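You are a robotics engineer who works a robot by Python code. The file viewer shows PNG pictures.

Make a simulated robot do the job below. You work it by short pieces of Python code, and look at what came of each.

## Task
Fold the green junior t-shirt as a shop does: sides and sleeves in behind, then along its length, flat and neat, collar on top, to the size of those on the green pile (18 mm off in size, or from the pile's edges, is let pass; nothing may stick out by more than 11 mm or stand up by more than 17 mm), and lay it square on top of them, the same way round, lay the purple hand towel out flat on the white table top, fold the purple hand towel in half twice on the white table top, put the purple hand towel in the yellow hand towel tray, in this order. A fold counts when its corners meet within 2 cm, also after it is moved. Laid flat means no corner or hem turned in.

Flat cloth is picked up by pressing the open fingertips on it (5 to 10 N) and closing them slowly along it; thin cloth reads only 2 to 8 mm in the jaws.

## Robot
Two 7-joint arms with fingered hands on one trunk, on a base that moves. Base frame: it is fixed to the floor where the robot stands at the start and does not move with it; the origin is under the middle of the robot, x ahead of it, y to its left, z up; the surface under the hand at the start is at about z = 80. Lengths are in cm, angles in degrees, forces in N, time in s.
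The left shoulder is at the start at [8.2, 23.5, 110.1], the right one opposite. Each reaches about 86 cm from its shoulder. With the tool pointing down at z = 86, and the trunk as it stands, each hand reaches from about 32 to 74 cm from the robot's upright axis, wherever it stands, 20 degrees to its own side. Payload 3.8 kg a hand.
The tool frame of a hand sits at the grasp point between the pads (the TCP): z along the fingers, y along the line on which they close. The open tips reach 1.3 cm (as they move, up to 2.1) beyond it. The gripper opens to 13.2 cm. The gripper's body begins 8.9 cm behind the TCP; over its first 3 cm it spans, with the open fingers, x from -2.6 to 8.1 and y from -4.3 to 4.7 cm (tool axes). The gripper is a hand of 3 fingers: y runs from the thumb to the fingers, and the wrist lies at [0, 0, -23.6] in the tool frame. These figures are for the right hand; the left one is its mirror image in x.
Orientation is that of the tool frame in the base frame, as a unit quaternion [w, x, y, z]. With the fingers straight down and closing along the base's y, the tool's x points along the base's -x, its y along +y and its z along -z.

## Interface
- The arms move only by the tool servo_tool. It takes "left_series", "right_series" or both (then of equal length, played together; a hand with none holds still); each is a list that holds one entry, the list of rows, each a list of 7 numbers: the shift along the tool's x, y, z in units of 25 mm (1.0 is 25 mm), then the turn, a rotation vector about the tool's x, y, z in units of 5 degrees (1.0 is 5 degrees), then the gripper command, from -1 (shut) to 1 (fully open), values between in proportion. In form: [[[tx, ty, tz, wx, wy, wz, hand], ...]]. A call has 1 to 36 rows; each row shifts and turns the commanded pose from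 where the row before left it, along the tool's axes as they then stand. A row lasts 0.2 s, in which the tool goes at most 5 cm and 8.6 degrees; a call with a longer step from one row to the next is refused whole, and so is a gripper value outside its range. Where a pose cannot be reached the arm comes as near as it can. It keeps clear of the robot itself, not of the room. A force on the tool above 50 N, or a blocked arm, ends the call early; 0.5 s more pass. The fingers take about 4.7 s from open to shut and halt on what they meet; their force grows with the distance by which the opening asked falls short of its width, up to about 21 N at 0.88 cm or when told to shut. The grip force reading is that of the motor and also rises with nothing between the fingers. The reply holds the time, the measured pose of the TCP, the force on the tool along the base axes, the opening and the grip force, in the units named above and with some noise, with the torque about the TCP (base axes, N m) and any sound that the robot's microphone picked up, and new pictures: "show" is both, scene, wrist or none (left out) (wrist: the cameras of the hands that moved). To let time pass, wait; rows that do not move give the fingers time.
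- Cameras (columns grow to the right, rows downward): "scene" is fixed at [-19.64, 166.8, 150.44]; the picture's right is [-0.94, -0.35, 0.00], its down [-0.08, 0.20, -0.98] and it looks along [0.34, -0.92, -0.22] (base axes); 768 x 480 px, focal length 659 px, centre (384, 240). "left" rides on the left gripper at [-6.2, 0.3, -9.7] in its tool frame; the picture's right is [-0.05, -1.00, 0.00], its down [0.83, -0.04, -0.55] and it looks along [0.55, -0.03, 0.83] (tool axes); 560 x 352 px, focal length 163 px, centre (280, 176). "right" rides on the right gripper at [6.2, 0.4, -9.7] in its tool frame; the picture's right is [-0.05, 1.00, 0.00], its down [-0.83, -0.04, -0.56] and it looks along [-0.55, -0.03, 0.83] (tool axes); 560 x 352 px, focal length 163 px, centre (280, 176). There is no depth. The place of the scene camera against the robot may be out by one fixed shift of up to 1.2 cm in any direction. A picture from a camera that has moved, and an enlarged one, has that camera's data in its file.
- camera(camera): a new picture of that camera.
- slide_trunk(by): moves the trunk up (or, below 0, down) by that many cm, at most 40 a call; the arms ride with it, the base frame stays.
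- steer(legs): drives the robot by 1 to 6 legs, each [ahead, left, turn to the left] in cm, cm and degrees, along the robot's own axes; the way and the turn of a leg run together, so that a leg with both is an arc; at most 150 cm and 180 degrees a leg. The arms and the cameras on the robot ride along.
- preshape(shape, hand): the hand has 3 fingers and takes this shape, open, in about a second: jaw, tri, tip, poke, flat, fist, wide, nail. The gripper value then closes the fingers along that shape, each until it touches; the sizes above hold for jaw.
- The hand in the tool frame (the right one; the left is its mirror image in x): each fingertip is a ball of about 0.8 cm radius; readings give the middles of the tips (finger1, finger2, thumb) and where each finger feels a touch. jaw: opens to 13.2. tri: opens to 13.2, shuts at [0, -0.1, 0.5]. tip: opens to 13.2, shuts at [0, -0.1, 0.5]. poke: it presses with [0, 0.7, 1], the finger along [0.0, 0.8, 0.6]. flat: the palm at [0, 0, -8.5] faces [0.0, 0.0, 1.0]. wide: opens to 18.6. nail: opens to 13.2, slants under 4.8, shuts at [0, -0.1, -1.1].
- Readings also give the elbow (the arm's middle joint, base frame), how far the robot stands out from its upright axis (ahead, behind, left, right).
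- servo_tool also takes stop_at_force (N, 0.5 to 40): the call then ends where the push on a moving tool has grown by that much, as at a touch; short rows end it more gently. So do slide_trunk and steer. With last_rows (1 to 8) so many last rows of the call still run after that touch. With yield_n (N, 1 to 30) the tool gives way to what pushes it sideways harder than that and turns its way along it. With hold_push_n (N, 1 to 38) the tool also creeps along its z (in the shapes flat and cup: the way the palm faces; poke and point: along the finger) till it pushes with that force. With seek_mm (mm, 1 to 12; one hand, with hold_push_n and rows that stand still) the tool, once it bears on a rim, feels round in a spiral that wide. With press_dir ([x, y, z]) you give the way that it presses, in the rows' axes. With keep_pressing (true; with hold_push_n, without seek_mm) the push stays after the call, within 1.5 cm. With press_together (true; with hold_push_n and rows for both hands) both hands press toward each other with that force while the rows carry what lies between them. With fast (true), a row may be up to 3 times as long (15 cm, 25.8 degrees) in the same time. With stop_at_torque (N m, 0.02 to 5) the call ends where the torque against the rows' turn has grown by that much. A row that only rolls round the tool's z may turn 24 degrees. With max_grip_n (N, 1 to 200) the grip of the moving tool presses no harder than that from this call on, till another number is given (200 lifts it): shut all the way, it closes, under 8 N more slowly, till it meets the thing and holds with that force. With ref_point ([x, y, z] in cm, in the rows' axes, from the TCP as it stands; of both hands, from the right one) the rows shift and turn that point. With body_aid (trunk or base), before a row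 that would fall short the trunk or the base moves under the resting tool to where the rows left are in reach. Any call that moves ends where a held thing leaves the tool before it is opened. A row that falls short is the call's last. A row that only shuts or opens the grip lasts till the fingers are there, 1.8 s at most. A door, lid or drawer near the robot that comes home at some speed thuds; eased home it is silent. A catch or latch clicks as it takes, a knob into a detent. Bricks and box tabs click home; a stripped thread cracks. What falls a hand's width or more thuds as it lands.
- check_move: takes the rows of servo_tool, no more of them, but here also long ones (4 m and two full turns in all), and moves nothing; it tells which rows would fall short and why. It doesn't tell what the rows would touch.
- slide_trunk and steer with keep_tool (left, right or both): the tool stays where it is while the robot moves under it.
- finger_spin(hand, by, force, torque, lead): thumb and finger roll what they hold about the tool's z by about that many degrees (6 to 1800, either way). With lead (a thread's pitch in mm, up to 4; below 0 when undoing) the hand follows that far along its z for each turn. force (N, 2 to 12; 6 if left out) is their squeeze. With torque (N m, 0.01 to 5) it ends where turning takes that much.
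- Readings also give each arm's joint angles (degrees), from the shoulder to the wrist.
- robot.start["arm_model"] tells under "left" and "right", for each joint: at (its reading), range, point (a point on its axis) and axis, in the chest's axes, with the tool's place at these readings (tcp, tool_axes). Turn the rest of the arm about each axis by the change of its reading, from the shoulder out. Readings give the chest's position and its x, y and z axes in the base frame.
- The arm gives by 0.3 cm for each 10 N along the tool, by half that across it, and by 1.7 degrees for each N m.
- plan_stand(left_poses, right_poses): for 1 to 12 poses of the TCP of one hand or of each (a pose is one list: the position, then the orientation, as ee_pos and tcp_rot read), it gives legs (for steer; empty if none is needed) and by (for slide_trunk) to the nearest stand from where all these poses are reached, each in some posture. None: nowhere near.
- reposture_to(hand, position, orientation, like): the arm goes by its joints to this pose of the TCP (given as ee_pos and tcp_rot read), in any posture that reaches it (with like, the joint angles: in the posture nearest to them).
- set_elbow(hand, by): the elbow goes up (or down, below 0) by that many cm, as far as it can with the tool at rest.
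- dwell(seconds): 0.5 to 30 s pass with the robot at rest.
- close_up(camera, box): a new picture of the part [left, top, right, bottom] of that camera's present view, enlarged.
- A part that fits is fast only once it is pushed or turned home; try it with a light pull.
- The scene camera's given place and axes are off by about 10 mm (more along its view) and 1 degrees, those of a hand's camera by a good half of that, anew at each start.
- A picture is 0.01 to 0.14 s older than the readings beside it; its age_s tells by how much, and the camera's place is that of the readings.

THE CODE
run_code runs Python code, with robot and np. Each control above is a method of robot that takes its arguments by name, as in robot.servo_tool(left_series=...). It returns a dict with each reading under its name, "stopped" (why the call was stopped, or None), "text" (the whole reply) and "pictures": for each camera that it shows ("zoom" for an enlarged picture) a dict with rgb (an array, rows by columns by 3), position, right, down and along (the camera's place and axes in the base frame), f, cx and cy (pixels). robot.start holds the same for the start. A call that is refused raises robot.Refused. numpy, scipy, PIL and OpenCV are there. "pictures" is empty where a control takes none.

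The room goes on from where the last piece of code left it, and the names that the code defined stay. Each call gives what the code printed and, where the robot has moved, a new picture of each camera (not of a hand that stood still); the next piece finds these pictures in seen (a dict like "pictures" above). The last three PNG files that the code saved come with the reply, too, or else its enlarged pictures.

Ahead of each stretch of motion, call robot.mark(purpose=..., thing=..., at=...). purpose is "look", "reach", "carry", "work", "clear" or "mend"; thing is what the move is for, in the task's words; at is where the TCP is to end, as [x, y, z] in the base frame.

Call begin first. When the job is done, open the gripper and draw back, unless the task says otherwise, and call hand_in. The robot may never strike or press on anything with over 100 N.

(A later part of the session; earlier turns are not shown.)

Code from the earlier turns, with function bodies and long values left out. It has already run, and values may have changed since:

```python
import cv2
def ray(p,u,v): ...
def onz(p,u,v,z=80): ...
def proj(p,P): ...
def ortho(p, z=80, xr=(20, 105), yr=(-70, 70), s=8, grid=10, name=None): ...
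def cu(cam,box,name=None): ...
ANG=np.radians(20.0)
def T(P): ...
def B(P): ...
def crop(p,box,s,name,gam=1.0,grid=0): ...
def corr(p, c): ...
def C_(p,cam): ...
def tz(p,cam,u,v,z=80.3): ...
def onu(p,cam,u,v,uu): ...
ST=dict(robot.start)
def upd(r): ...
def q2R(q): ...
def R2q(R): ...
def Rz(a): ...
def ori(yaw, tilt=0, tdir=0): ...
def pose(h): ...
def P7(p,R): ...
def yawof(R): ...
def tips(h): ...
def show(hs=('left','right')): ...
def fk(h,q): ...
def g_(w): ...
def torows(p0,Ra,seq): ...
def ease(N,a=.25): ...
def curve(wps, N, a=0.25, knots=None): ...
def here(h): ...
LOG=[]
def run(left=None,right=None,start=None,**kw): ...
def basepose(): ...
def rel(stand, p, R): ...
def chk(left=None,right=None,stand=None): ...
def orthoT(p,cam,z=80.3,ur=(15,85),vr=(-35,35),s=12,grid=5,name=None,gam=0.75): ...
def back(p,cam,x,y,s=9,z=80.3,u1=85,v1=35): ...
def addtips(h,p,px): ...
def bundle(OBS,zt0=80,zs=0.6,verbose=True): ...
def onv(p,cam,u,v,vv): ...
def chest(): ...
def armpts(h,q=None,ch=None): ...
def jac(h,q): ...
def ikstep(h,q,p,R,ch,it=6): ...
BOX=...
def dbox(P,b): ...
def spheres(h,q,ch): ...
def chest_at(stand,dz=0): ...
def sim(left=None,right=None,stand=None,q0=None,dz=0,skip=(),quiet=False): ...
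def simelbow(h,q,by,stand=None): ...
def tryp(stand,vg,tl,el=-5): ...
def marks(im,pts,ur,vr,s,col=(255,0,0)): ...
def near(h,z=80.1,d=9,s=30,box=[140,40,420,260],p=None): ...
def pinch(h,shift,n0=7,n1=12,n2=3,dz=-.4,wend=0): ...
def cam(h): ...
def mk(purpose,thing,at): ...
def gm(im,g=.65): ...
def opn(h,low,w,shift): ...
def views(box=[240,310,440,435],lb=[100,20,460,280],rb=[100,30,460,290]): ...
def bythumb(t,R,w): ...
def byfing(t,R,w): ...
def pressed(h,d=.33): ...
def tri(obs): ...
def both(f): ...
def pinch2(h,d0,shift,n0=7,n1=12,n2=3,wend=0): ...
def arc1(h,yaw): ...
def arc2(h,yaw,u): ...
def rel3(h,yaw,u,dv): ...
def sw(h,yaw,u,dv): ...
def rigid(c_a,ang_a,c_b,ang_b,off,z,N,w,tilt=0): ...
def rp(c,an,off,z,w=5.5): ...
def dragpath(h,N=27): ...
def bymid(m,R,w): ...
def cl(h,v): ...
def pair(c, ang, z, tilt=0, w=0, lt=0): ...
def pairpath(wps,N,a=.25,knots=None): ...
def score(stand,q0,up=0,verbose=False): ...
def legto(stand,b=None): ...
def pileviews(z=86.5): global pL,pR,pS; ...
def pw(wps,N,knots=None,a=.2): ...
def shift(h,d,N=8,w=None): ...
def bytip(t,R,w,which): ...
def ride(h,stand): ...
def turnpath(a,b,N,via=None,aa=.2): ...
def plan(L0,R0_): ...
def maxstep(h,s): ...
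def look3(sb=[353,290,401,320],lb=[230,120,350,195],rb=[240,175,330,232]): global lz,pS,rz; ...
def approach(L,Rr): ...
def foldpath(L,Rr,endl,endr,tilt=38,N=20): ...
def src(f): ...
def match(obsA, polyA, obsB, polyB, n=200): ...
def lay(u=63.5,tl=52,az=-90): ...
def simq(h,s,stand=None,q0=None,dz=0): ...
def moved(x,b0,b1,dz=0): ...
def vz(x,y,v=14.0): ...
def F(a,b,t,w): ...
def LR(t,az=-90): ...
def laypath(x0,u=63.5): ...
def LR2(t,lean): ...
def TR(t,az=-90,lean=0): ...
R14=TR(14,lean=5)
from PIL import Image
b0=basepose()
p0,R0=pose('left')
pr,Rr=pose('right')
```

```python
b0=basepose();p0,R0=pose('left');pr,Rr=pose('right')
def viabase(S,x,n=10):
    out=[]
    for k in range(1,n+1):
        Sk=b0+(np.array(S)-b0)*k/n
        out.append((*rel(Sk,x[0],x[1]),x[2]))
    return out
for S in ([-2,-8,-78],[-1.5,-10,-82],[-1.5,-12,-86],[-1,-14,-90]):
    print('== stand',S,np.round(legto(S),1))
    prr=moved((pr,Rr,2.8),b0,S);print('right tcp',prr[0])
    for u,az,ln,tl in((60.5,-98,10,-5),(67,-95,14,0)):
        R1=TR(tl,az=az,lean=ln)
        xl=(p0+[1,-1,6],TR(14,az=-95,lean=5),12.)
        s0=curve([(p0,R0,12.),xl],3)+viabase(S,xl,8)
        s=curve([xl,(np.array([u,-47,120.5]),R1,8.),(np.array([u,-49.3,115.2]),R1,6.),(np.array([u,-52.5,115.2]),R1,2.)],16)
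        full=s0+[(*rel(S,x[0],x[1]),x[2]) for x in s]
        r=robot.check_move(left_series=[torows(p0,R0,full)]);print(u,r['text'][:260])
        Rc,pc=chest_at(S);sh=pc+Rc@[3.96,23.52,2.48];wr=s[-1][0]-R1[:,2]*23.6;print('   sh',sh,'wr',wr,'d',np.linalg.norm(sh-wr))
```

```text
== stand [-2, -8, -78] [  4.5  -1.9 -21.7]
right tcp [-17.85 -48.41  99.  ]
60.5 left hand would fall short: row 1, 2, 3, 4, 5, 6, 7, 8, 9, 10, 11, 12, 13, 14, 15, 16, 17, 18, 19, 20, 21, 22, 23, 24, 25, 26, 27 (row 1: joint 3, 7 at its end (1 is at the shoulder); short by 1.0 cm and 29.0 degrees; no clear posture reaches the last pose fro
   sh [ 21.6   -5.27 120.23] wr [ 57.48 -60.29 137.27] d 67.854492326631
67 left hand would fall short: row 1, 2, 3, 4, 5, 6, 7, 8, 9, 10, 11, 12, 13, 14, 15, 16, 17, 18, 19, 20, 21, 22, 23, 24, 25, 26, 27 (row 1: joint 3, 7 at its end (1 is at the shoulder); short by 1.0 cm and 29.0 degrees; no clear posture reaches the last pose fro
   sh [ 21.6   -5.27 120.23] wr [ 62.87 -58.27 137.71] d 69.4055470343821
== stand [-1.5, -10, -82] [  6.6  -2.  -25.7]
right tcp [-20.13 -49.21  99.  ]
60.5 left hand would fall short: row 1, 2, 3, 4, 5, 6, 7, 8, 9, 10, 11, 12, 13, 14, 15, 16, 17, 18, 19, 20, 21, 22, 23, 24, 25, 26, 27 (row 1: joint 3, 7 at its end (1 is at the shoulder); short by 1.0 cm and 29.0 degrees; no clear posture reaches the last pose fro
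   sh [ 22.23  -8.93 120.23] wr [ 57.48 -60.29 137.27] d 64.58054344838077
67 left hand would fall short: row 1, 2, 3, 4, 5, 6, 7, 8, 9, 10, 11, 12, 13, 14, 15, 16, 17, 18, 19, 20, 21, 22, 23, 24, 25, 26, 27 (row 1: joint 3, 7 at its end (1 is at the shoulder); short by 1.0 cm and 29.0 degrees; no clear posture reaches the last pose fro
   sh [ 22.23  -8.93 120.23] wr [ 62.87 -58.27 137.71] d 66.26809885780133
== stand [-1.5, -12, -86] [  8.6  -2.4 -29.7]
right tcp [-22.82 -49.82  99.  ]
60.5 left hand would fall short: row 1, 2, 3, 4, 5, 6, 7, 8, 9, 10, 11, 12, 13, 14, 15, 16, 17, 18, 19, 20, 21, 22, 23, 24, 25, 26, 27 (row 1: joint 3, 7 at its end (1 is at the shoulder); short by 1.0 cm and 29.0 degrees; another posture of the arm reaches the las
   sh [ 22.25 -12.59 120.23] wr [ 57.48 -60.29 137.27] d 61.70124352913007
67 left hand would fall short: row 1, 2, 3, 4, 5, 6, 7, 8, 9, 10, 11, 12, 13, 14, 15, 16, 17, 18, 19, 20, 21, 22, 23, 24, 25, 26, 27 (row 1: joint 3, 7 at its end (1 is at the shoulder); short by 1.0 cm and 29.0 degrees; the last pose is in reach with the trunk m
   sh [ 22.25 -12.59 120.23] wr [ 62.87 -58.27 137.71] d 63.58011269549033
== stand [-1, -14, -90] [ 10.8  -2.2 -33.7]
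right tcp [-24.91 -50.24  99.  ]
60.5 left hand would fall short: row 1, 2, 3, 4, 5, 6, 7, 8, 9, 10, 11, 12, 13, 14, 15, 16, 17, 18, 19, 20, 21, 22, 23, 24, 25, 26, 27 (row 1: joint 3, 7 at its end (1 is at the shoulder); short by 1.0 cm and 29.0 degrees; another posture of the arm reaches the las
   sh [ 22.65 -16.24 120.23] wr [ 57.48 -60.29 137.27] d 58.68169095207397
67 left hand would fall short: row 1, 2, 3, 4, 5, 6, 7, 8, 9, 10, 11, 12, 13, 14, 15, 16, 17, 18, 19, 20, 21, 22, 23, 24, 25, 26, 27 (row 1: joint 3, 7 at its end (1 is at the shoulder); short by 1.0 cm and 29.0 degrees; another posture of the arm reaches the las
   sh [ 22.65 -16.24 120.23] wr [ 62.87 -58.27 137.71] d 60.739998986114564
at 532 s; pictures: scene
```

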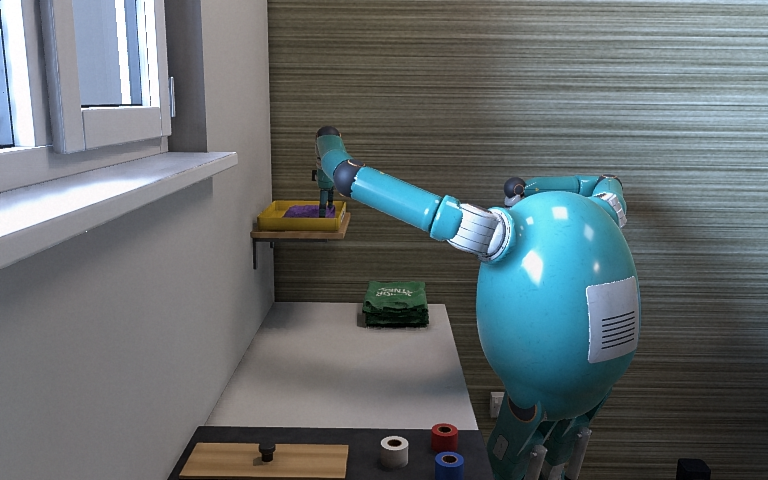

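```python
print(R0.round(2));print(TR(14,lean=5).round(2));print(R14.round(2));print(TR(14,az=-95,lean=5).round(2));print(TR(-5,az=-98,lean=10).round(2));print(TR(0).round(2))
print(ANG)
```

```text
[[ 1.   -0.02  0.08]
 [ 0.   -0.97 -0.24]
 [ 0.08  0.24 -0.97]]
[[-1.    0.02  0.01]
 [ 0.02  1.   -0.  ]
 [-0.01 -0.   -1.  ]]
[[ 1.   -0.02  0.08]
 [-0.   -0.97 -0.24]
 [ 0.09  0.24 -0.97]]
[[-0.99  0.11  0.01]
 [ 0.11  0.99  0.  ]
 [-0.    0.   -1.  ]]
[[-0.99  0.09  0.13]
 [ 0.13  0.93  0.33]
 [-0.09  0.34 -0.94]]
[[-1.    0.02 -0.08]
 [-0.    0.97  0.24]
 [ 0.08  0.24 -0.97]]
0.3490658503988659
at 532 s; pictures: none, as the robot has not moved
```

```python
R0=np.diag([-1.,1,-1])
print(np.abs(TR(14,lean=5)-R14).max())
p0,Rc0=pose('left');b0=basepose()
for tl in (20,12,5,0,-5):
  for az,ln in ((-98,10),(-100,18)):
    R1=TR(tl,az=az,lean=ln)
    s=curve([(p0,Rc0,12.0),(p0+[0.5,-0.3,2.5],TR(14,az=-92,lean=5),12.0),(np.array([60.5,-44,120.5]),R1,8.),(np.array([60.5,-49.3,115.2]),R1,6.),(np.array([60.5,-52.5,115.2]),R1,2.)],24)
    r=robot.check_move(left_series=[torows(p0,Rc0,s)]);print(tl,az,ln,r['text'][:200])
for S in ([-2,-6,-72],[-2,-8,-78],[-1.5,-10,-82]):
    print('== stand',S,np.round(legto(S),1))
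    for u,az,ln,tl in((60.5,-98,10,-5),(67,-95,14,0)):
        R1=TR(tl,az=az,lean=ln)
        xl=(p0+[1,-1,6],TR(14,az=-95,lean=5),12.)
        s0=curve([(p0,Rc0,12.),xl],3)+viabase(S,xl,8)
        s=curve([xl,(np.array([u,-47,120.5]),R1,8.),(np.array([u,-49.3,115.2]),R1,6.),(np.array([u,-52.5,115.2]),R1,2.)],16)
        full=s0+[(*rel(S,x[0],x[1]),x[2]) for x in s]
        r=robot.check_move(left_series=[torows(p0,Rc0,full)]);print(u,r['text'][:260])
        Rc,pc=chest_at(S);sh=pc+Rc@[3.96,23.52,2.48];wr=s[-1][0]-R1[:,2]*23.6;print('   sh',sh,'wr',wr,'d',np.linalg.norm(sh-wr))
```

```text
0.0
20 -98 10 left hand would fall short: row 12, 13, 14, 16, 17, 18, 19, 20, 21, 22, 24 (row 12: the arm is stretched; short by 0.8 cm and 1.0 degrees; no clear posture reaches the last pose from here; it does wit
20 -100 18 left hand would fall short: row 18, 19, 20, 21, 22 (row 18: the arm is stretched; short by 1.2 cm and 0.0 degrees; no clear posture reaches the last pose from here; it does with the base 10.0 cm ahead
12 -98 10 left hand would fall short: row 10, 11, 12, 13, 14, 16, 17, 18, 19, 20, 21, 22, 24 (row 10: the arm is stretched; short by 0.7 cm and 1.0 degrees; no clear posture reaches the last pose from here; it 
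12 -100 18 left hand would fall short: row 12, 13, 14, 16, 18, 19, 20, 21, 22 (row 12: the arm is stretched; short by 1.1 cm and 2.0 degrees; no clear posture reaches the last pose from here; it does with the ba
5 -98 10 left hand would fall short: row 9, 10, 11, 12, 13, 14, 16, 17, 18, 19, 20, 21, 22, 24 (row 9: the arm is stretched; short by 0.4 cm and 0.0 degrees; no clear posture reaches the last pose from here; i
5 -100 18 left hand would fall short: row 10, 11, 12, 13, 14, 16, 17, 18, 19, 20, 21, 22 (row 10: the arm is stretched; short by 0.6 cm and 1.0 degrees; no clear posture reaches the last pose from here; it does
0 -98 10 left hand would fall short: row 9, 10, 11, 12, 13, 14, 15, 17, 18, 19, 20, 21, 22, 24 (row 9: the arm is stretched; short by 1.0 cm and 1.0 degrees; no clear posture reaches the last pose from here; i
0 -100 18 left hand would fall short: row 10, 11, 12, 13, 14, 15, 16, 17, 18, 19, 20, 21, 22, 24 (row 10: the arm is stretched; short by 1.5 cm and 3.0 degrees; no clear posture reaches the last pose from here;
-5 -98 10 left hand would fall short: row 9, 10, 11, 12, 13, 14, 15, 16, 17, 18, 19, 20, 21, 22 (row 9: the arm is stretched; short by 1.5 cm and 3.0 degrees; no clear posture reaches the last pose from here; i
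-5 -100 18 left hand would fall short: row 9, 10, 11, 12, 13, 14, 15, 16, 17, 18, 19, 20, 21, 22 (row 9: the arm is stretched; short by 0.3 cm and 1.0 degrees; no clear posture reaches the last pose from here; i
== stand [-2, -6, -72] [  2.6  -1.3 -15.7]
60.5 left hand would fall short: row 19, 20, 24, 25, 26 (row 19: the arm is stretched; short by 1.0 cm and 3.0 degrees; no clear posture reaches the last pose from here; it does with the base 10.0 cm ahead and 0.0 to the left; it does with the tool turned by [-8.0,
   sh [ 21.19  -0.82 120.23] wr [ 56.14 -54.54 138.3 ] d 66.58240664775245
67 left hand would fall short: row 18, 19, 20, 24, 25, 26 (row 18: the arm is stretched; short by 1.0 cm and 1.0 degrees; no clear posture reaches the last pose from here; it does with the base 20.0 cm ahead and 0.0 to the left; it does with the tool turned by [-
   sh [ 21.19  -0.82 120.23] wr [ 61.29 -52.5  138.1 ] d 67.80946750231602
== stand [-2, -8, -78] [  4.5  -1.9 -21.7]
60.5 left hand would fall short: row 26 (row 26: the arm is stretched; short by 0.4 cm and 0.0 degrees; the last pose is in reach with the trunk moved by -5.0 cm; with body_aid the robot looks for a place from which the rows are in reach)
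left fingertips at the las
   sh [ 21.6   -5.27 120.23] wr [ 56.14 -54.54 138.3 ] d 62.81721540635921
67 left hand would fall short: row 24, 25, 26 (row 24: the arm is stretched; short by 0.4 cm and 0.0 degrees; no clear posture reaches the last pose from here; it does with the base 10.0 cm ahead and 0.0 to the left; it does with the tool turned by [18.0, -24.0, 
   sh [ 21.6   -5.27 120.23] wr [ 61.29 -52.5  138.1 ] d 64.2244145732986
== stand [-1.5, -10, -82] [  6.6  -2.  -25.7]
60.5 every row is in reach
left fingertips at the last pose, as now bent (base frame): [[76.3, 5.2, 113.6], [78.2, 6.5, 114.0], [68.7, 16.5, 115.4]]
   sh [ 22.23  -8.93 120.23] wr [ 56.14 -54.54 138.3 ] d 59.633514516984654
67 every row is in reach
left fingertips at the last pose, as now bent (base frame): [[81.2, 9.9, 114.1], [83.0, 11.3, 114.6], [73.1, 21.0, 114.8]]
   sh [ 22.23  -8.93 120.23] wr [ 61.29 -52.5  138.1 ] d 61.18241000657624
at 532 s; pictures: scene
```

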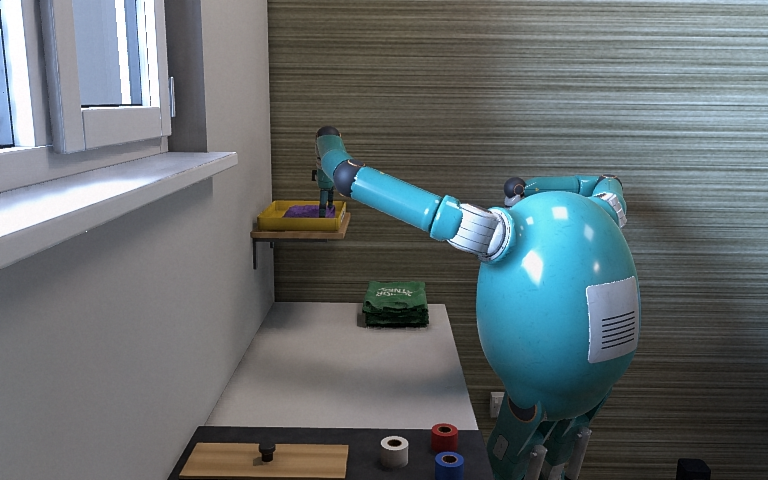

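```python
p0,Rc0=pose('left')
pe=np.array([61.5,-38.5,122.])
s=curve([(p0,Rc0,12.),(p0+[0.2,-0.1,2.2],TR(14,az=-91,lean=5),12.),(pe,TR(14,az=-96,lean=5),9.)],10)
r=chk(left=s)
if 'every row' in r['text']:
    mk('clear','purple hand towel: top corner',pe)
    r=run(left=s);show()
    p=cam('left');pA=p
    orthoT(p,'left',z=114,ur=(51,78),vr=(-58,-23),s=26,grid=2,name='o1.png',gam=0.6)
    z=cu('left',[150,50,430,230],'z1.png')
```

```text
left hand would fall short: row 9 (row 9: the arm is stretched; short by 0.4 cm and 0.0 degrees; the last pose is in reach with the trunk moved by -5.0 cm; with body_aid the robot looks for a place from which the rows are in reach)
left fingertips at the last pose, as now bent (base frame): [[71.3, -22.0, 122.8], [73.7, -21.6, 123.1], [69.5, -8.7, 119.9]]
at 532 s; pictures: scene
```

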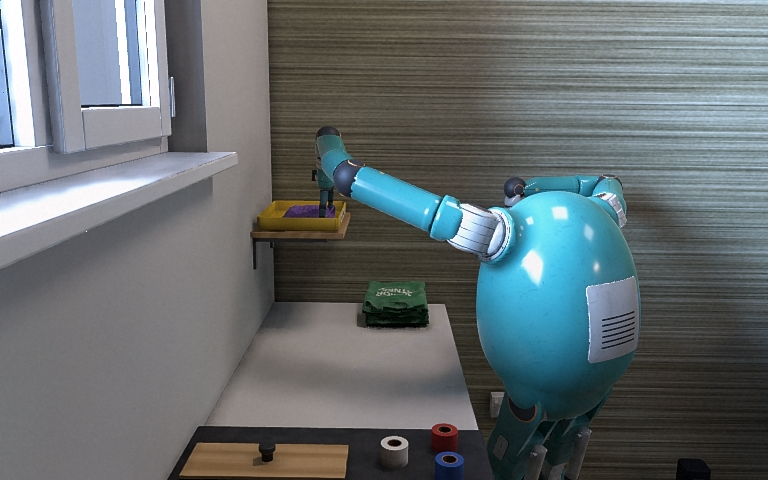

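```python
p0,Rc0=pose('left')
pe=np.array([60.0,-37.0,121.])
s=curve([(p0,Rc0,12.),(p0+[0.2,-0.1,2.2],TR(14,az=-91,lean=5),12.),(pe,TR(15,az=-95,lean=6),10.)],9)
r=chk(left=s)
if 'every row' in r['text']:
    mk('clear','purple hand towel: top corner',pe)
    r=run(left=s);show()
    p=cam('left');pA=p
    orthoT(p,'left',z=114,ur=(51,78),vr=(-58,-23),s=26,grid=2,name='o1.png',gam=0.6)
    z=cu('left',[150,50,430,230],'z1.png')
```

```text
every row is in reach
left fingertips at the last pose, as now bent (base frame): [[69.5, -21.1, 121.9], [71.8, -20.6, 122.2], [67.6, -7.8, 118.8]]
left err [-0.04  0.05 -0.05] ang 0.2
t 533.9 stopped None base [-1.99 -3.15] -56.3 chest [ -2.94  -1.5  118.27]
left [ 59.96 -36.95 120.95] yaw 173.4 z [ 0.07 -0.26 -0.96] w 10.02 gf 0.0 F [-0.07 -0.19  0.3 ] 
   J [111.3, 55.5, -75.6, 42.0, -80.2, 95.7, 152.8] elb [ 45.25  -6.36 132.5 ] tips [[-1.18, 5.56, 0.51], [1.18, 5.73, 0.61], [-0.05, -5.89, 0.5]]
right [ -1.77 -46.55  99.  ] yaw 34.1 z [-0.  0. -1.] w 2.82 gf 0.1 F [-0.94  0.34 -0.2 ] 
   J [78.0, 77.2, -61.6, 124.7, -83.5, 89.7, 65.1] elb [-31.61 -48.51 122.5 ] tips [[1.21, 2.25, 0.59], [-1.23, 2.19, 0.52], [0.03, -2.42, 0.3]]
at 534 s; pictures: scene, left, o1.png, z1.png
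```

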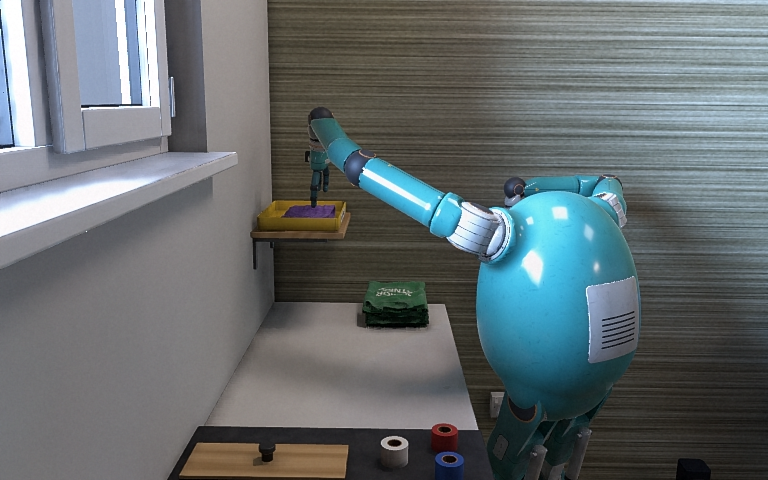

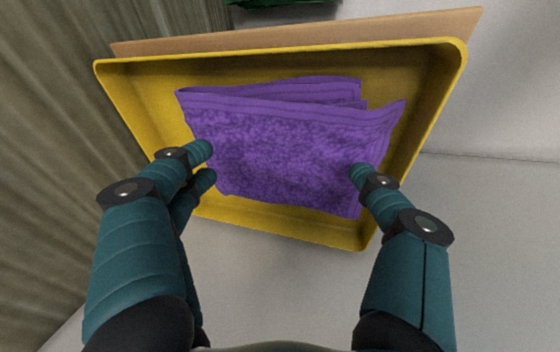

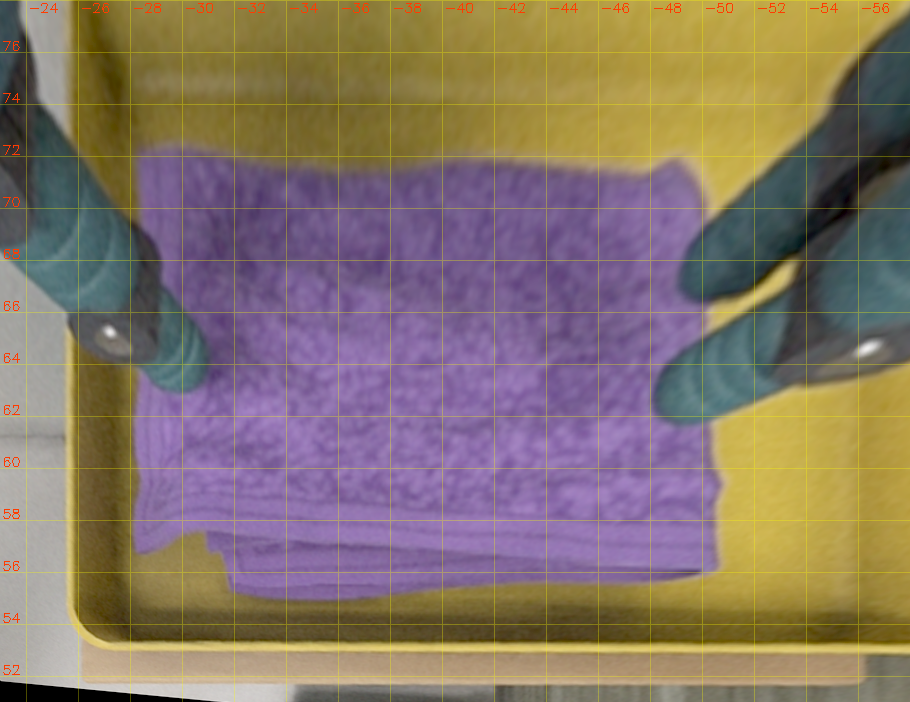

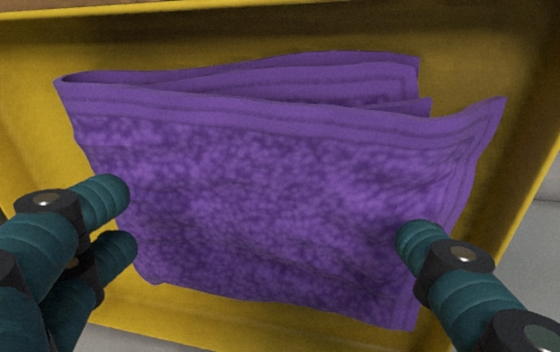

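```python
b0=basepose();S=[-1.8,-10.5,-82]
pr,Rr=pose('right')
for k in (.3,.6,1):
    Sk=b0+(np.array(S)-b0)*k
    x=moved((pr,Rr,2.8),b0,Sk)
    ch=chest_at(Sk);sp=spheres('right',ST['right_joint angles'],ch)
    print(k,x[0],min(q[0][1]-q[1] for q in sp))
leg=legto(S);print(leg)
mk('reach','purple hand towel: top layer at the fold',[62,-49,115.3])
r=upd(robot.steer(legs=[leg],keep_tool='left'));print(r['stopped']);show()
```

```text
0.3 [ -7.54 -48.39  99.  ] -53.578001359546576
0.6 [-13.2  -49.46  99.  ] -54.15374388148977
1 [-20.42 -49.7   99.  ] -54.47799204866748
[6.993571133142025, -2.4614683095698817, -25.700000000000003]
None
t 538.4 stopped None base [ -1.77 -10.02] -81.4 chest [ -2.07  -8.56 118.28]
left [ 60.1  -36.6  120.91] yaw 173.8 z [ 0.08 -0.26 -0.96] w 9.9 gf 0.0 F [ 0.31 -0.32  0.5 ] 
   J [101.7, 114.7, -70.8, 89.6, -75.0, 99.1, 166.8] elb [ 52.18  -4.32 130.39] tips [[-1.21, 5.82, 0.51], [1.25, 5.84, 0.46], [0.02, -5.93, 0.43]]
right [-20.3  -49.73  98.99] yaw 8.7 z [ 0.  0. -1.] w 2.82 gf 0.0 F [-0.87  0.53  0.1 ] 
   J [78.0, 77.2, -61.6, 124.7, -83.5, 89.7, 65.1] elb [-48.03 -38.72 122.48] tips [[1.21, 2.25, 0.59], [-1.23, 2.19, 0.52], [0.03, -2.42, 0.3]]
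at 538 s; pictures: scene, right, left
```

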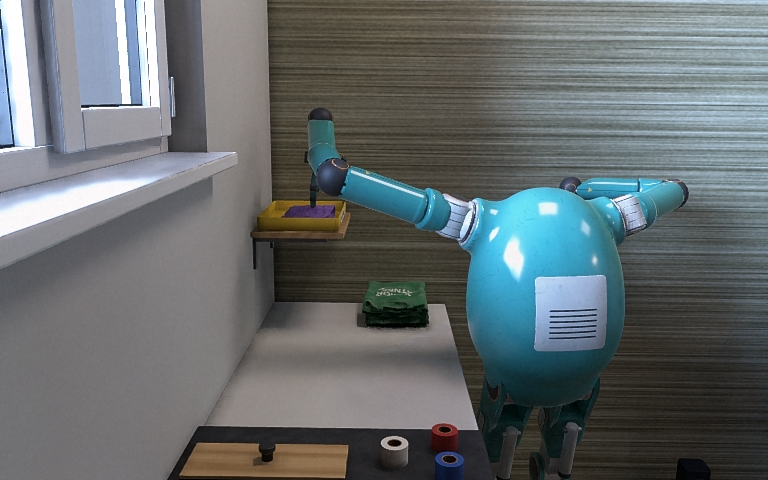

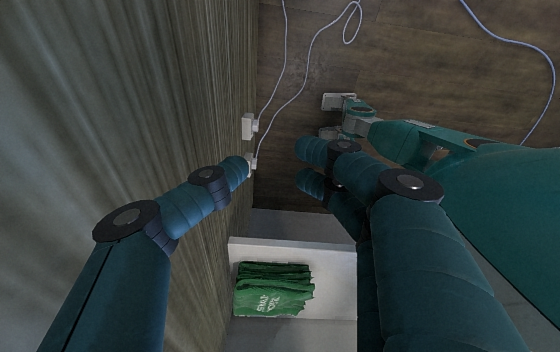

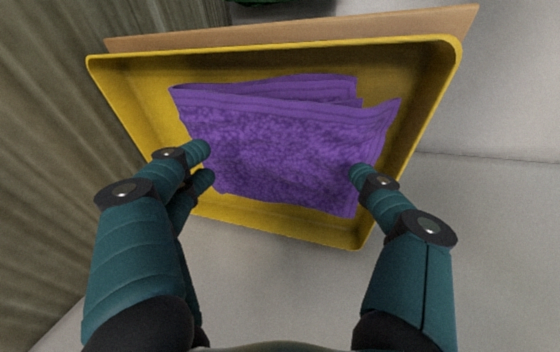

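```python
pB=cam('left')
p0,Rc0=pose('left')
RF=TR(-4,az=-95,lean=5)
x1=bythumb([62.5,-45.2,118.2],RF,5.6)
s=curve([(p0,Rc0,10.),((p0+x1[0])/2+[0,0,.7],TR(6,az=-96,lean=6),7.5),x1],13)
x2=bythumb([62.5,-45.2,114.8],RF,5.6);x3=bythumb([62.1,-51.5,115.2],RF,1.0)
r=chk(left=s+curve([x1,x2,x3],10))
sim(left=s+curve([x1,x2,x3],10),skip=('tray',))
if 'every row' in r['text']:
    mk('reach','purple hand towel: top layer at the fold',x2[0])
    r=run(left=s);show();print(tips('left'))
    p=cam('left');pC=p
    orthoT(p,'left',z=114.5,ur=(51,78),vr=(-60,-25),s=26,grid=2,name='o1.png',gam=0.6)
    orthoT(pB,'left',z=114.5,ur=(51,78),vr=(-60,-25),s=26,grid=2,name='o2.png',gam=0.6)
```

```text
every row is in reach
left fingertips at the last pose, as now bent (base frame): [[76.7, -34.3, 114.5], [79.1, -33.7, 114.7], [74.8, -22.8, 115.6]]
left ikerr 0.0 q [ 110.   64. -105.   23.  -73.  104.  145.] elb [ 43.57 -30.6  131.15] {'rwall': (3.9, 22, 'palm')} 
    qmin [ 101.   64. -105.   23.  -83.   99.  145.] qmax [116. 114. -70.  89. -73. 108. 167.]
  arm-arm (36.9, 21, 'upper', 'upper')
left err [ 0.04 -0.02  0.03] ang 0.3
t 541.4 stopped None base [ -1.77 -10.02] -81.4 chest [ -2.07  -8.56 118.28]
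left [ 62.21 -48.87 118.35] yaw 175.2 z [ 0.09  0.07 -0.99] w 5.57 gf 0.2 F [ 0.03 -0.22  0.3 ] 
   J [104.6, 75.7, -74.8, 40.9, -93.7, 113.0, 152.4] elb [ 47.76 -25.49 130.8 ] tips [[-1.18, 3.5, 0.65], [1.24, 3.63, 0.44], [0.02, -3.78, 0.36]]
right [-20.3  -49.73  99.  ] yaw 8.7 z [ 0.  0. -1.] w 2.82 gf 0.1 F [-0.74  0.59 -0.1 ] 
   J [78.0, 77.2, -61.6, 124.7, -83.5, 89.7, 65.1] elb [-48.03 -38.72 122.48] tips [[1.21, 2.25, 0.59], [-1.23, 2.19, 0.52], [0.03, -2.42, 0.3]]
[[ 60.8  -52.2  117.34]
 [ 63.17 -52.56 117.75]
 [ 62.58 -45.09 118.28]]
at 541 s; pictures: scene, left, o1.png, o2.png
```

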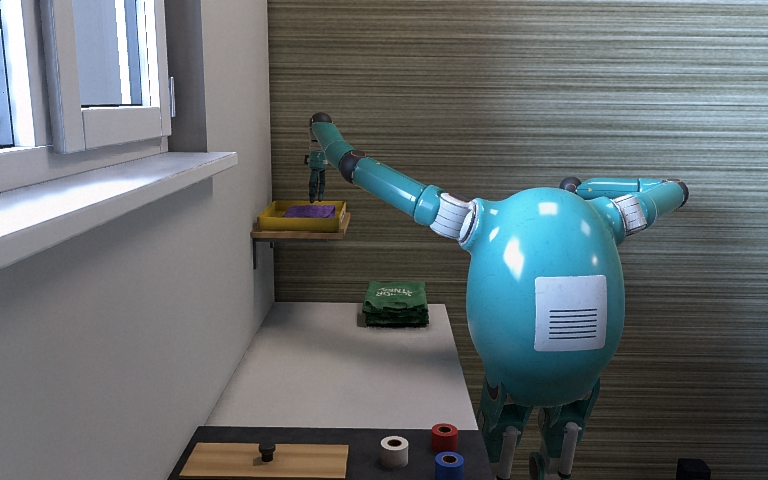

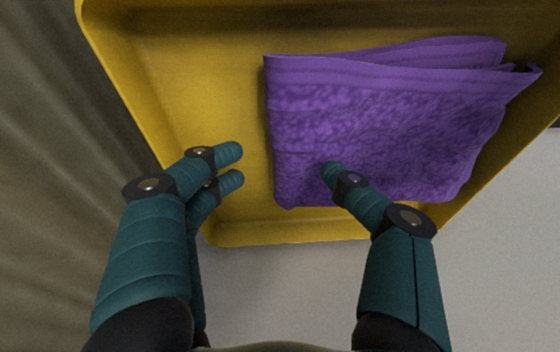

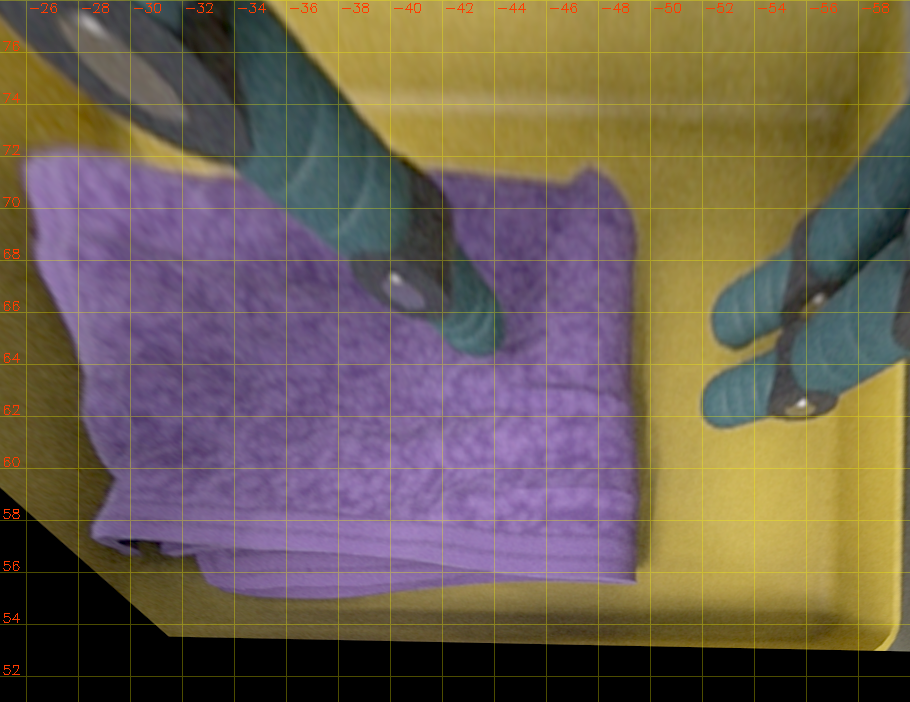

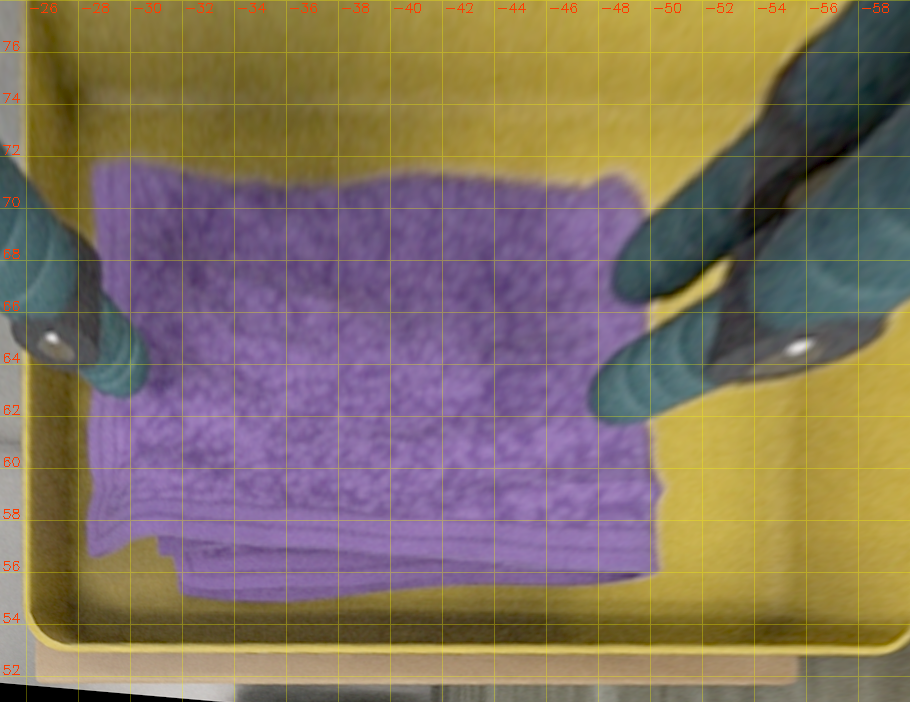

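```python
def sweep(pa,pb,pts,zs=np.arange(112.6,117.01,.1),hw=1.3):
    out=[]
    for (u,v) in pts:
        sc=[]
        for zz in zs:
            A=orthoT(pa,'left',z=zz,ur=(u-hw,u+hw),vr=(v-hw,v+hw),s=12,grid=0,gam=1).astype(np.float32).mean(2)
            Bb=orthoT(pb,'left',z=zz,ur=(u-hw,u+hw),vr=(v-hw,v+hw),s=12,grid=0,gam=1).astype(np.float32).mean(2)
            A=cv2.GaussianBlur(A,(0,0),.8)-cv2.GaussianBlur(A,(0,0),6);Bb=cv2.GaussianBlur(Bb,(0,0),.8)-cv2.GaussianBlur(Bb,(0,0),6)
            m=cv2.matchTemplate(A,Bb[3:-3,:],cv2.TM_CCOEFF_NORMED).max()
            sc.append(m)
        k=int(np.argmax(sc));out.append((u,v,round(float(zs[k]),2),round(float(sc[k]),2)))
    return out
for u in (59,62,64.5,67):
    print(sweep(pB,pC,[(u,v) for v in (-32,-35,-38,-41,-43.5,-45.5,-47.5)]))
```

```text
[(59, -32, 115.3, 0.7), (59, -35, 115.0, 0.74), (59, -38, 114.8, 0.86), (59, -41, 115.0, 0.61), (59, -43.5, 115.7, 0.58), (59, -45.5, 115.9, 0.79), (59, -47.5, 114.9, 0.58)]
[(62, -32, 115.5, 0.44), (62, -35, 115.1, 0.71), (62, -38, 114.7, 0.76), (62, -41, 114.9, 0.76), (62, -43.5, 115.7, 0.46), (62, -45.5, 114.0, 0.38), (62, -47.5, 113.7, 0.32)]
[(64.5, -32, 115.8, 0.39), (64.5, -35, 115.3, 0.73), (64.5, -38, 115.3, 0.73), (64.5, -41, 115.1, 0.51), (64.5, -43.5, 114.9, 0.44), (64.5, -45.5, 115.9, 0.4), (64.5, -47.5, 114.6, 0.43)]
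[(67, -32, 116.1, 0.39), (67, -35, 115.3, 0.53), (67, -38, 112.7, 0.45), (67, -41, 115.6, 0.31), (67, -43.5, 113.6, 0.47), (67, -45.5, 116.1, 0.45), (67, -47.5, 115.1, 0.36)]
at 541 s; pictures: none, as the robot has not moved
```

```python
F0=np.array(upd(robot.dwell(seconds=0.5))['left_contact_force']) if False else np.array(ST['left_contact_force'])
p0,Rc0=pose('left')
RF=TR(-5,az=-95,lean=5)
x2=bythumb([62.4,-43.8,115.2],RF,6.2)
s=curve([(p0,Rc0,5.6),x2],8)+[x2]*3
r=chk(left=s)
if 'every row' in r['text']:
    mk('reach','purple hand towel: top layer at the fold',x2[0])
    r=run(left=s,stop_at_force=1.5);show();print(tips('left'));print(r['text'][:600])
    p=cam('left');pD=p
    orthoT(p,'left',z=114.5,ur=(51,78),vr=(-60,-25),s=26,grid=2,name='o1.png',gam=0.6)
    Image.fromarray(p['rgb']).resize((1120,704),Image.LANCZOS).save('l.png')
```

```text
every row is in reach
left fingertips at the last pose, as now bent (base frame): [[74.4, -27.2, 114.2], [76.8, -26.7, 114.5], [73.6, -19.9, 115.2]]
left err [-0.02  0.04  0.05] ang 0.3
t 543.8 stopped None base [ -1.77 -10.02] -81.4 chest [ -2.07  -8.55 118.28]
left [ 62.03 -47.71 115.27] yaw 175.7 z [ 0.1   0.09 -0.99] w 6.16 gf 0.0 F [ 0.05 -0.44  0.6 ] 
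   J [99.3, 80.5, -73.8, 51.0, -90.5, 110.7, 157.9] elb [ 49.52 -23.25 129.41] tips [[-1.25, 3.93, 0.45], [1.23, 3.86, 0.53], [0.0, -4.03, 0.45]]
right [-20.3  -49.73  98.99] yaw 8.7 z [ 0.  0. -1.] w 2.82 gf 0.0 F [-0.4   0.36 -0.1 ] 
   J [78.0, 77.2, -61.6, 124.7, -83.5, 89.7, 65.1] elb [-48.03 -38.72 122.48] tips [[1.21, 2.25, 0.59], [-1.23, 2.19, 0.52], [0.03, -2.42, 0.3]]
[[ 60.54 -51.47 114.35]
 [ 63.01 -51.6  114.5 ]
 [ 62.38 -43.67 115.2 ]]
time_s: 543.8
left_ee_pos: [74.61, -23.62, 115.27]
left_tcp_rot: [-0.052, 0.989, 0.134, 0.038]
left_contact_force: [0.2, -0.4, 0.6]
left_mean force: [0.07, -0.33, 0.64]
left_ft_torque: [0.07, 0.03, 0.01]
left_width: 6.16
left_gripper_force: 0.0
left_shape: jaw
left_fingertips: [[-1.25, 3.93, 0.45], [1.23, 3.86, 0.53], [0.0, -4.03, 0.45]]
left_joint angles: [99.3, 80.5, -73.8, 51.0, -90.5, 110.7, 157.9]
left_elbow: [54.49, -4.91, 129.41]
right_ee_pos: [-2.07, -53.67, 98.99]
right_tcp_rot: [0.0, -0.248, 0.969, 0.002]
right_contact_force: [-0.5, 0.2, -0.1]
right_mean force: [-0.62, 0.28, 0.16]
ri
at 544 s; pictures: scene, left, o1.png, l.png
```

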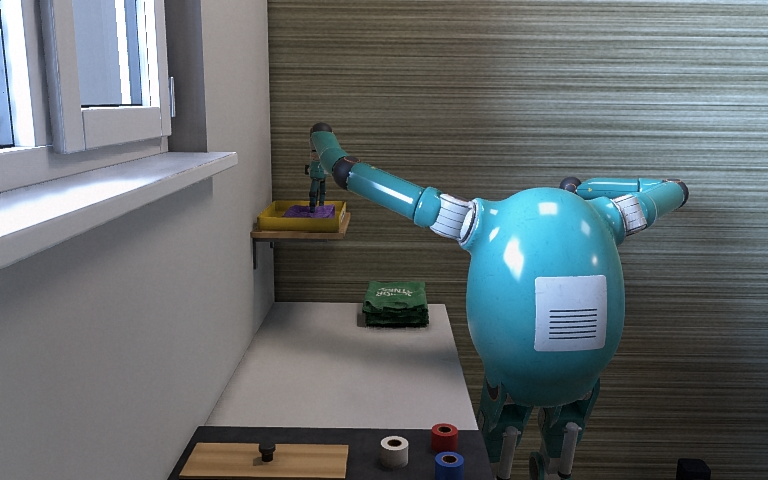

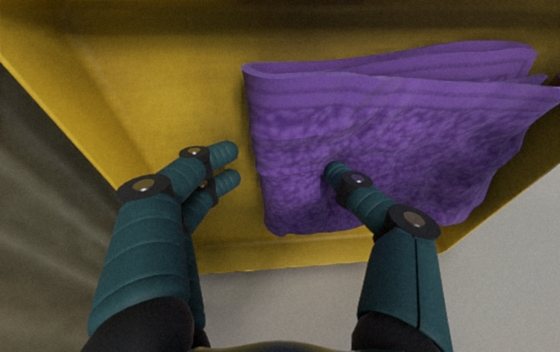

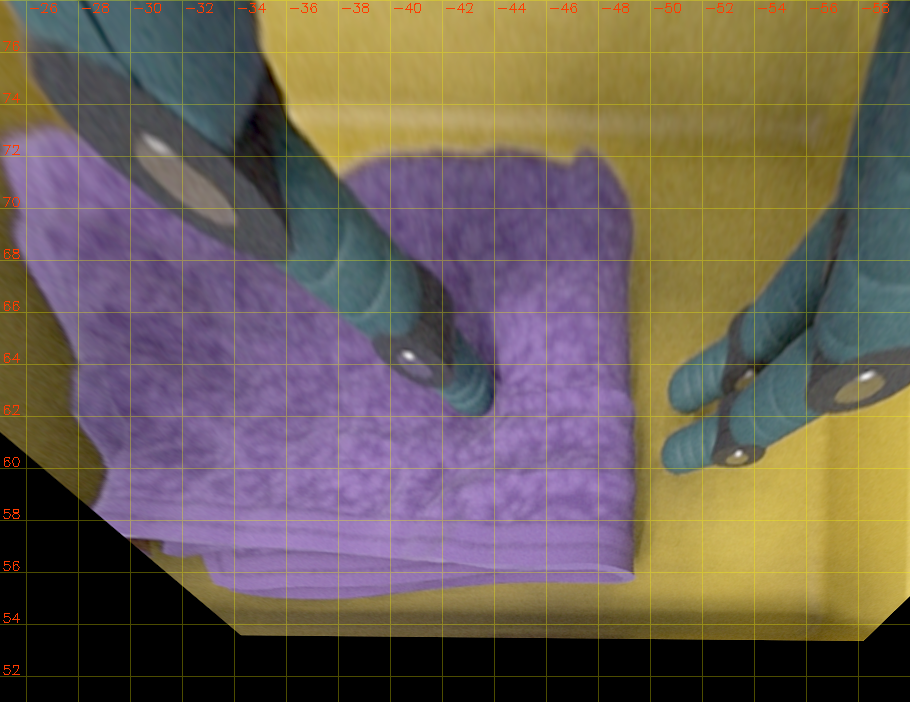

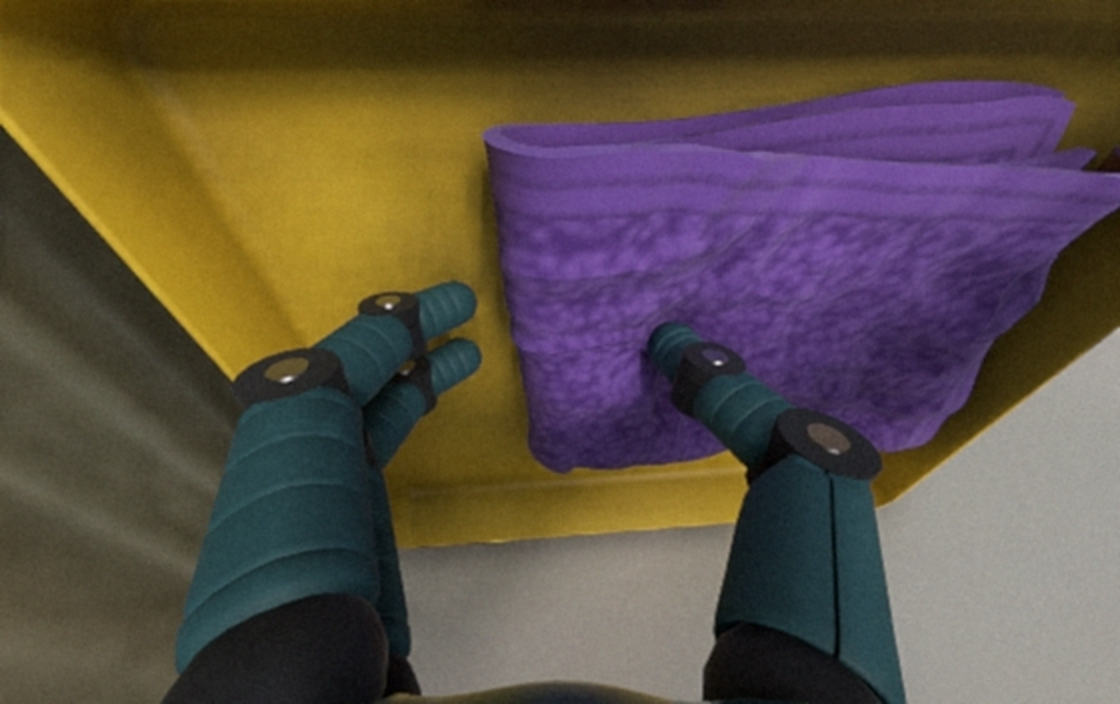

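```python
p0,Rc0=pose('left')
RG=TR(-6.5,az=-95,lean=5)
x3=bythumb([62.2,-46.2,115.2],RG,3.8)
s=curve([(p0,Rc0,6.2),x3],10)+[x3]*2
r=chk(left=s)
if 'every row' in r['text']:
    mk('mend','purple hand towel: top layer at the fold',x3[0])
    r=run(left=s,stop_at_force=3);show();print(tips('left'));print(ST.get('left_mean force'))
    p=cam('left');pE=p
    orthoT(pD,'left',z=113.2,ur=(51,78),vr=(-60,-25),s=26,grid=2,name='o2.png',gam=0.6)
    orthoT(p,'left',z=113.2,ur=(51,78),vr=(-60,-25),s=26,grid=2,name='o1.png',gam=0.6)
    Image.fromarray(p['rgb']).resize((1120,704),Image.LANCZOS).save('l.png')
```

```text
every row is in reach
left fingertips at the last pose, as now bent (base frame): [[74.8, -28.8, 114.1], [77.1, -28.2, 114.3], [73.9, -20.9, 115.3]]
left err [-0.08  0.05 -0.  ] ang 0.2
t 546.8 stopped None base [ -1.77 -10.02] -81.4 chest [ -2.07  -8.55 118.28]
left [ 61.87 -48.92 115.26] yaw 175.7 z [ 0.09  0.11 -0.99] w 2.9 gf 0.1 F [ 0.27 -0.42  0.8 ] 
   J [100.6, 75.9, -74.9, 44.1, -92.4, 111.8, 155.1] elb [ 48.28 -25.56 129.41] tips [[-1.19, 2.22, 0.44], [1.18, 2.21, 0.5], [0.05, -2.32, 0.28]]
right [-20.3  -49.73  99.  ] yaw 8.7 z [ 0.  0. -1.] w 2.82 gf 0.1 F [-0.34  0.23  0.2 ] 
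   J [78.0, 77.2, -61.6, 124.7, -83.5, 89.7, 65.1] elb [-48.03 -38.72 122.48] tips [[1.21, 2.25, 0.59], [-1.23, 2.19, 0.52], [0.03, -2.42, 0.3]]
[[ 60.57 -50.97 114.46]
 [ 62.92 -51.15 114.6 ]
 [ 62.12 -46.6  115.26]]
[0.39, -0.26, 0.71]
at 547 s; pictures: scene, left, o2.png, o1.png, l.png
```

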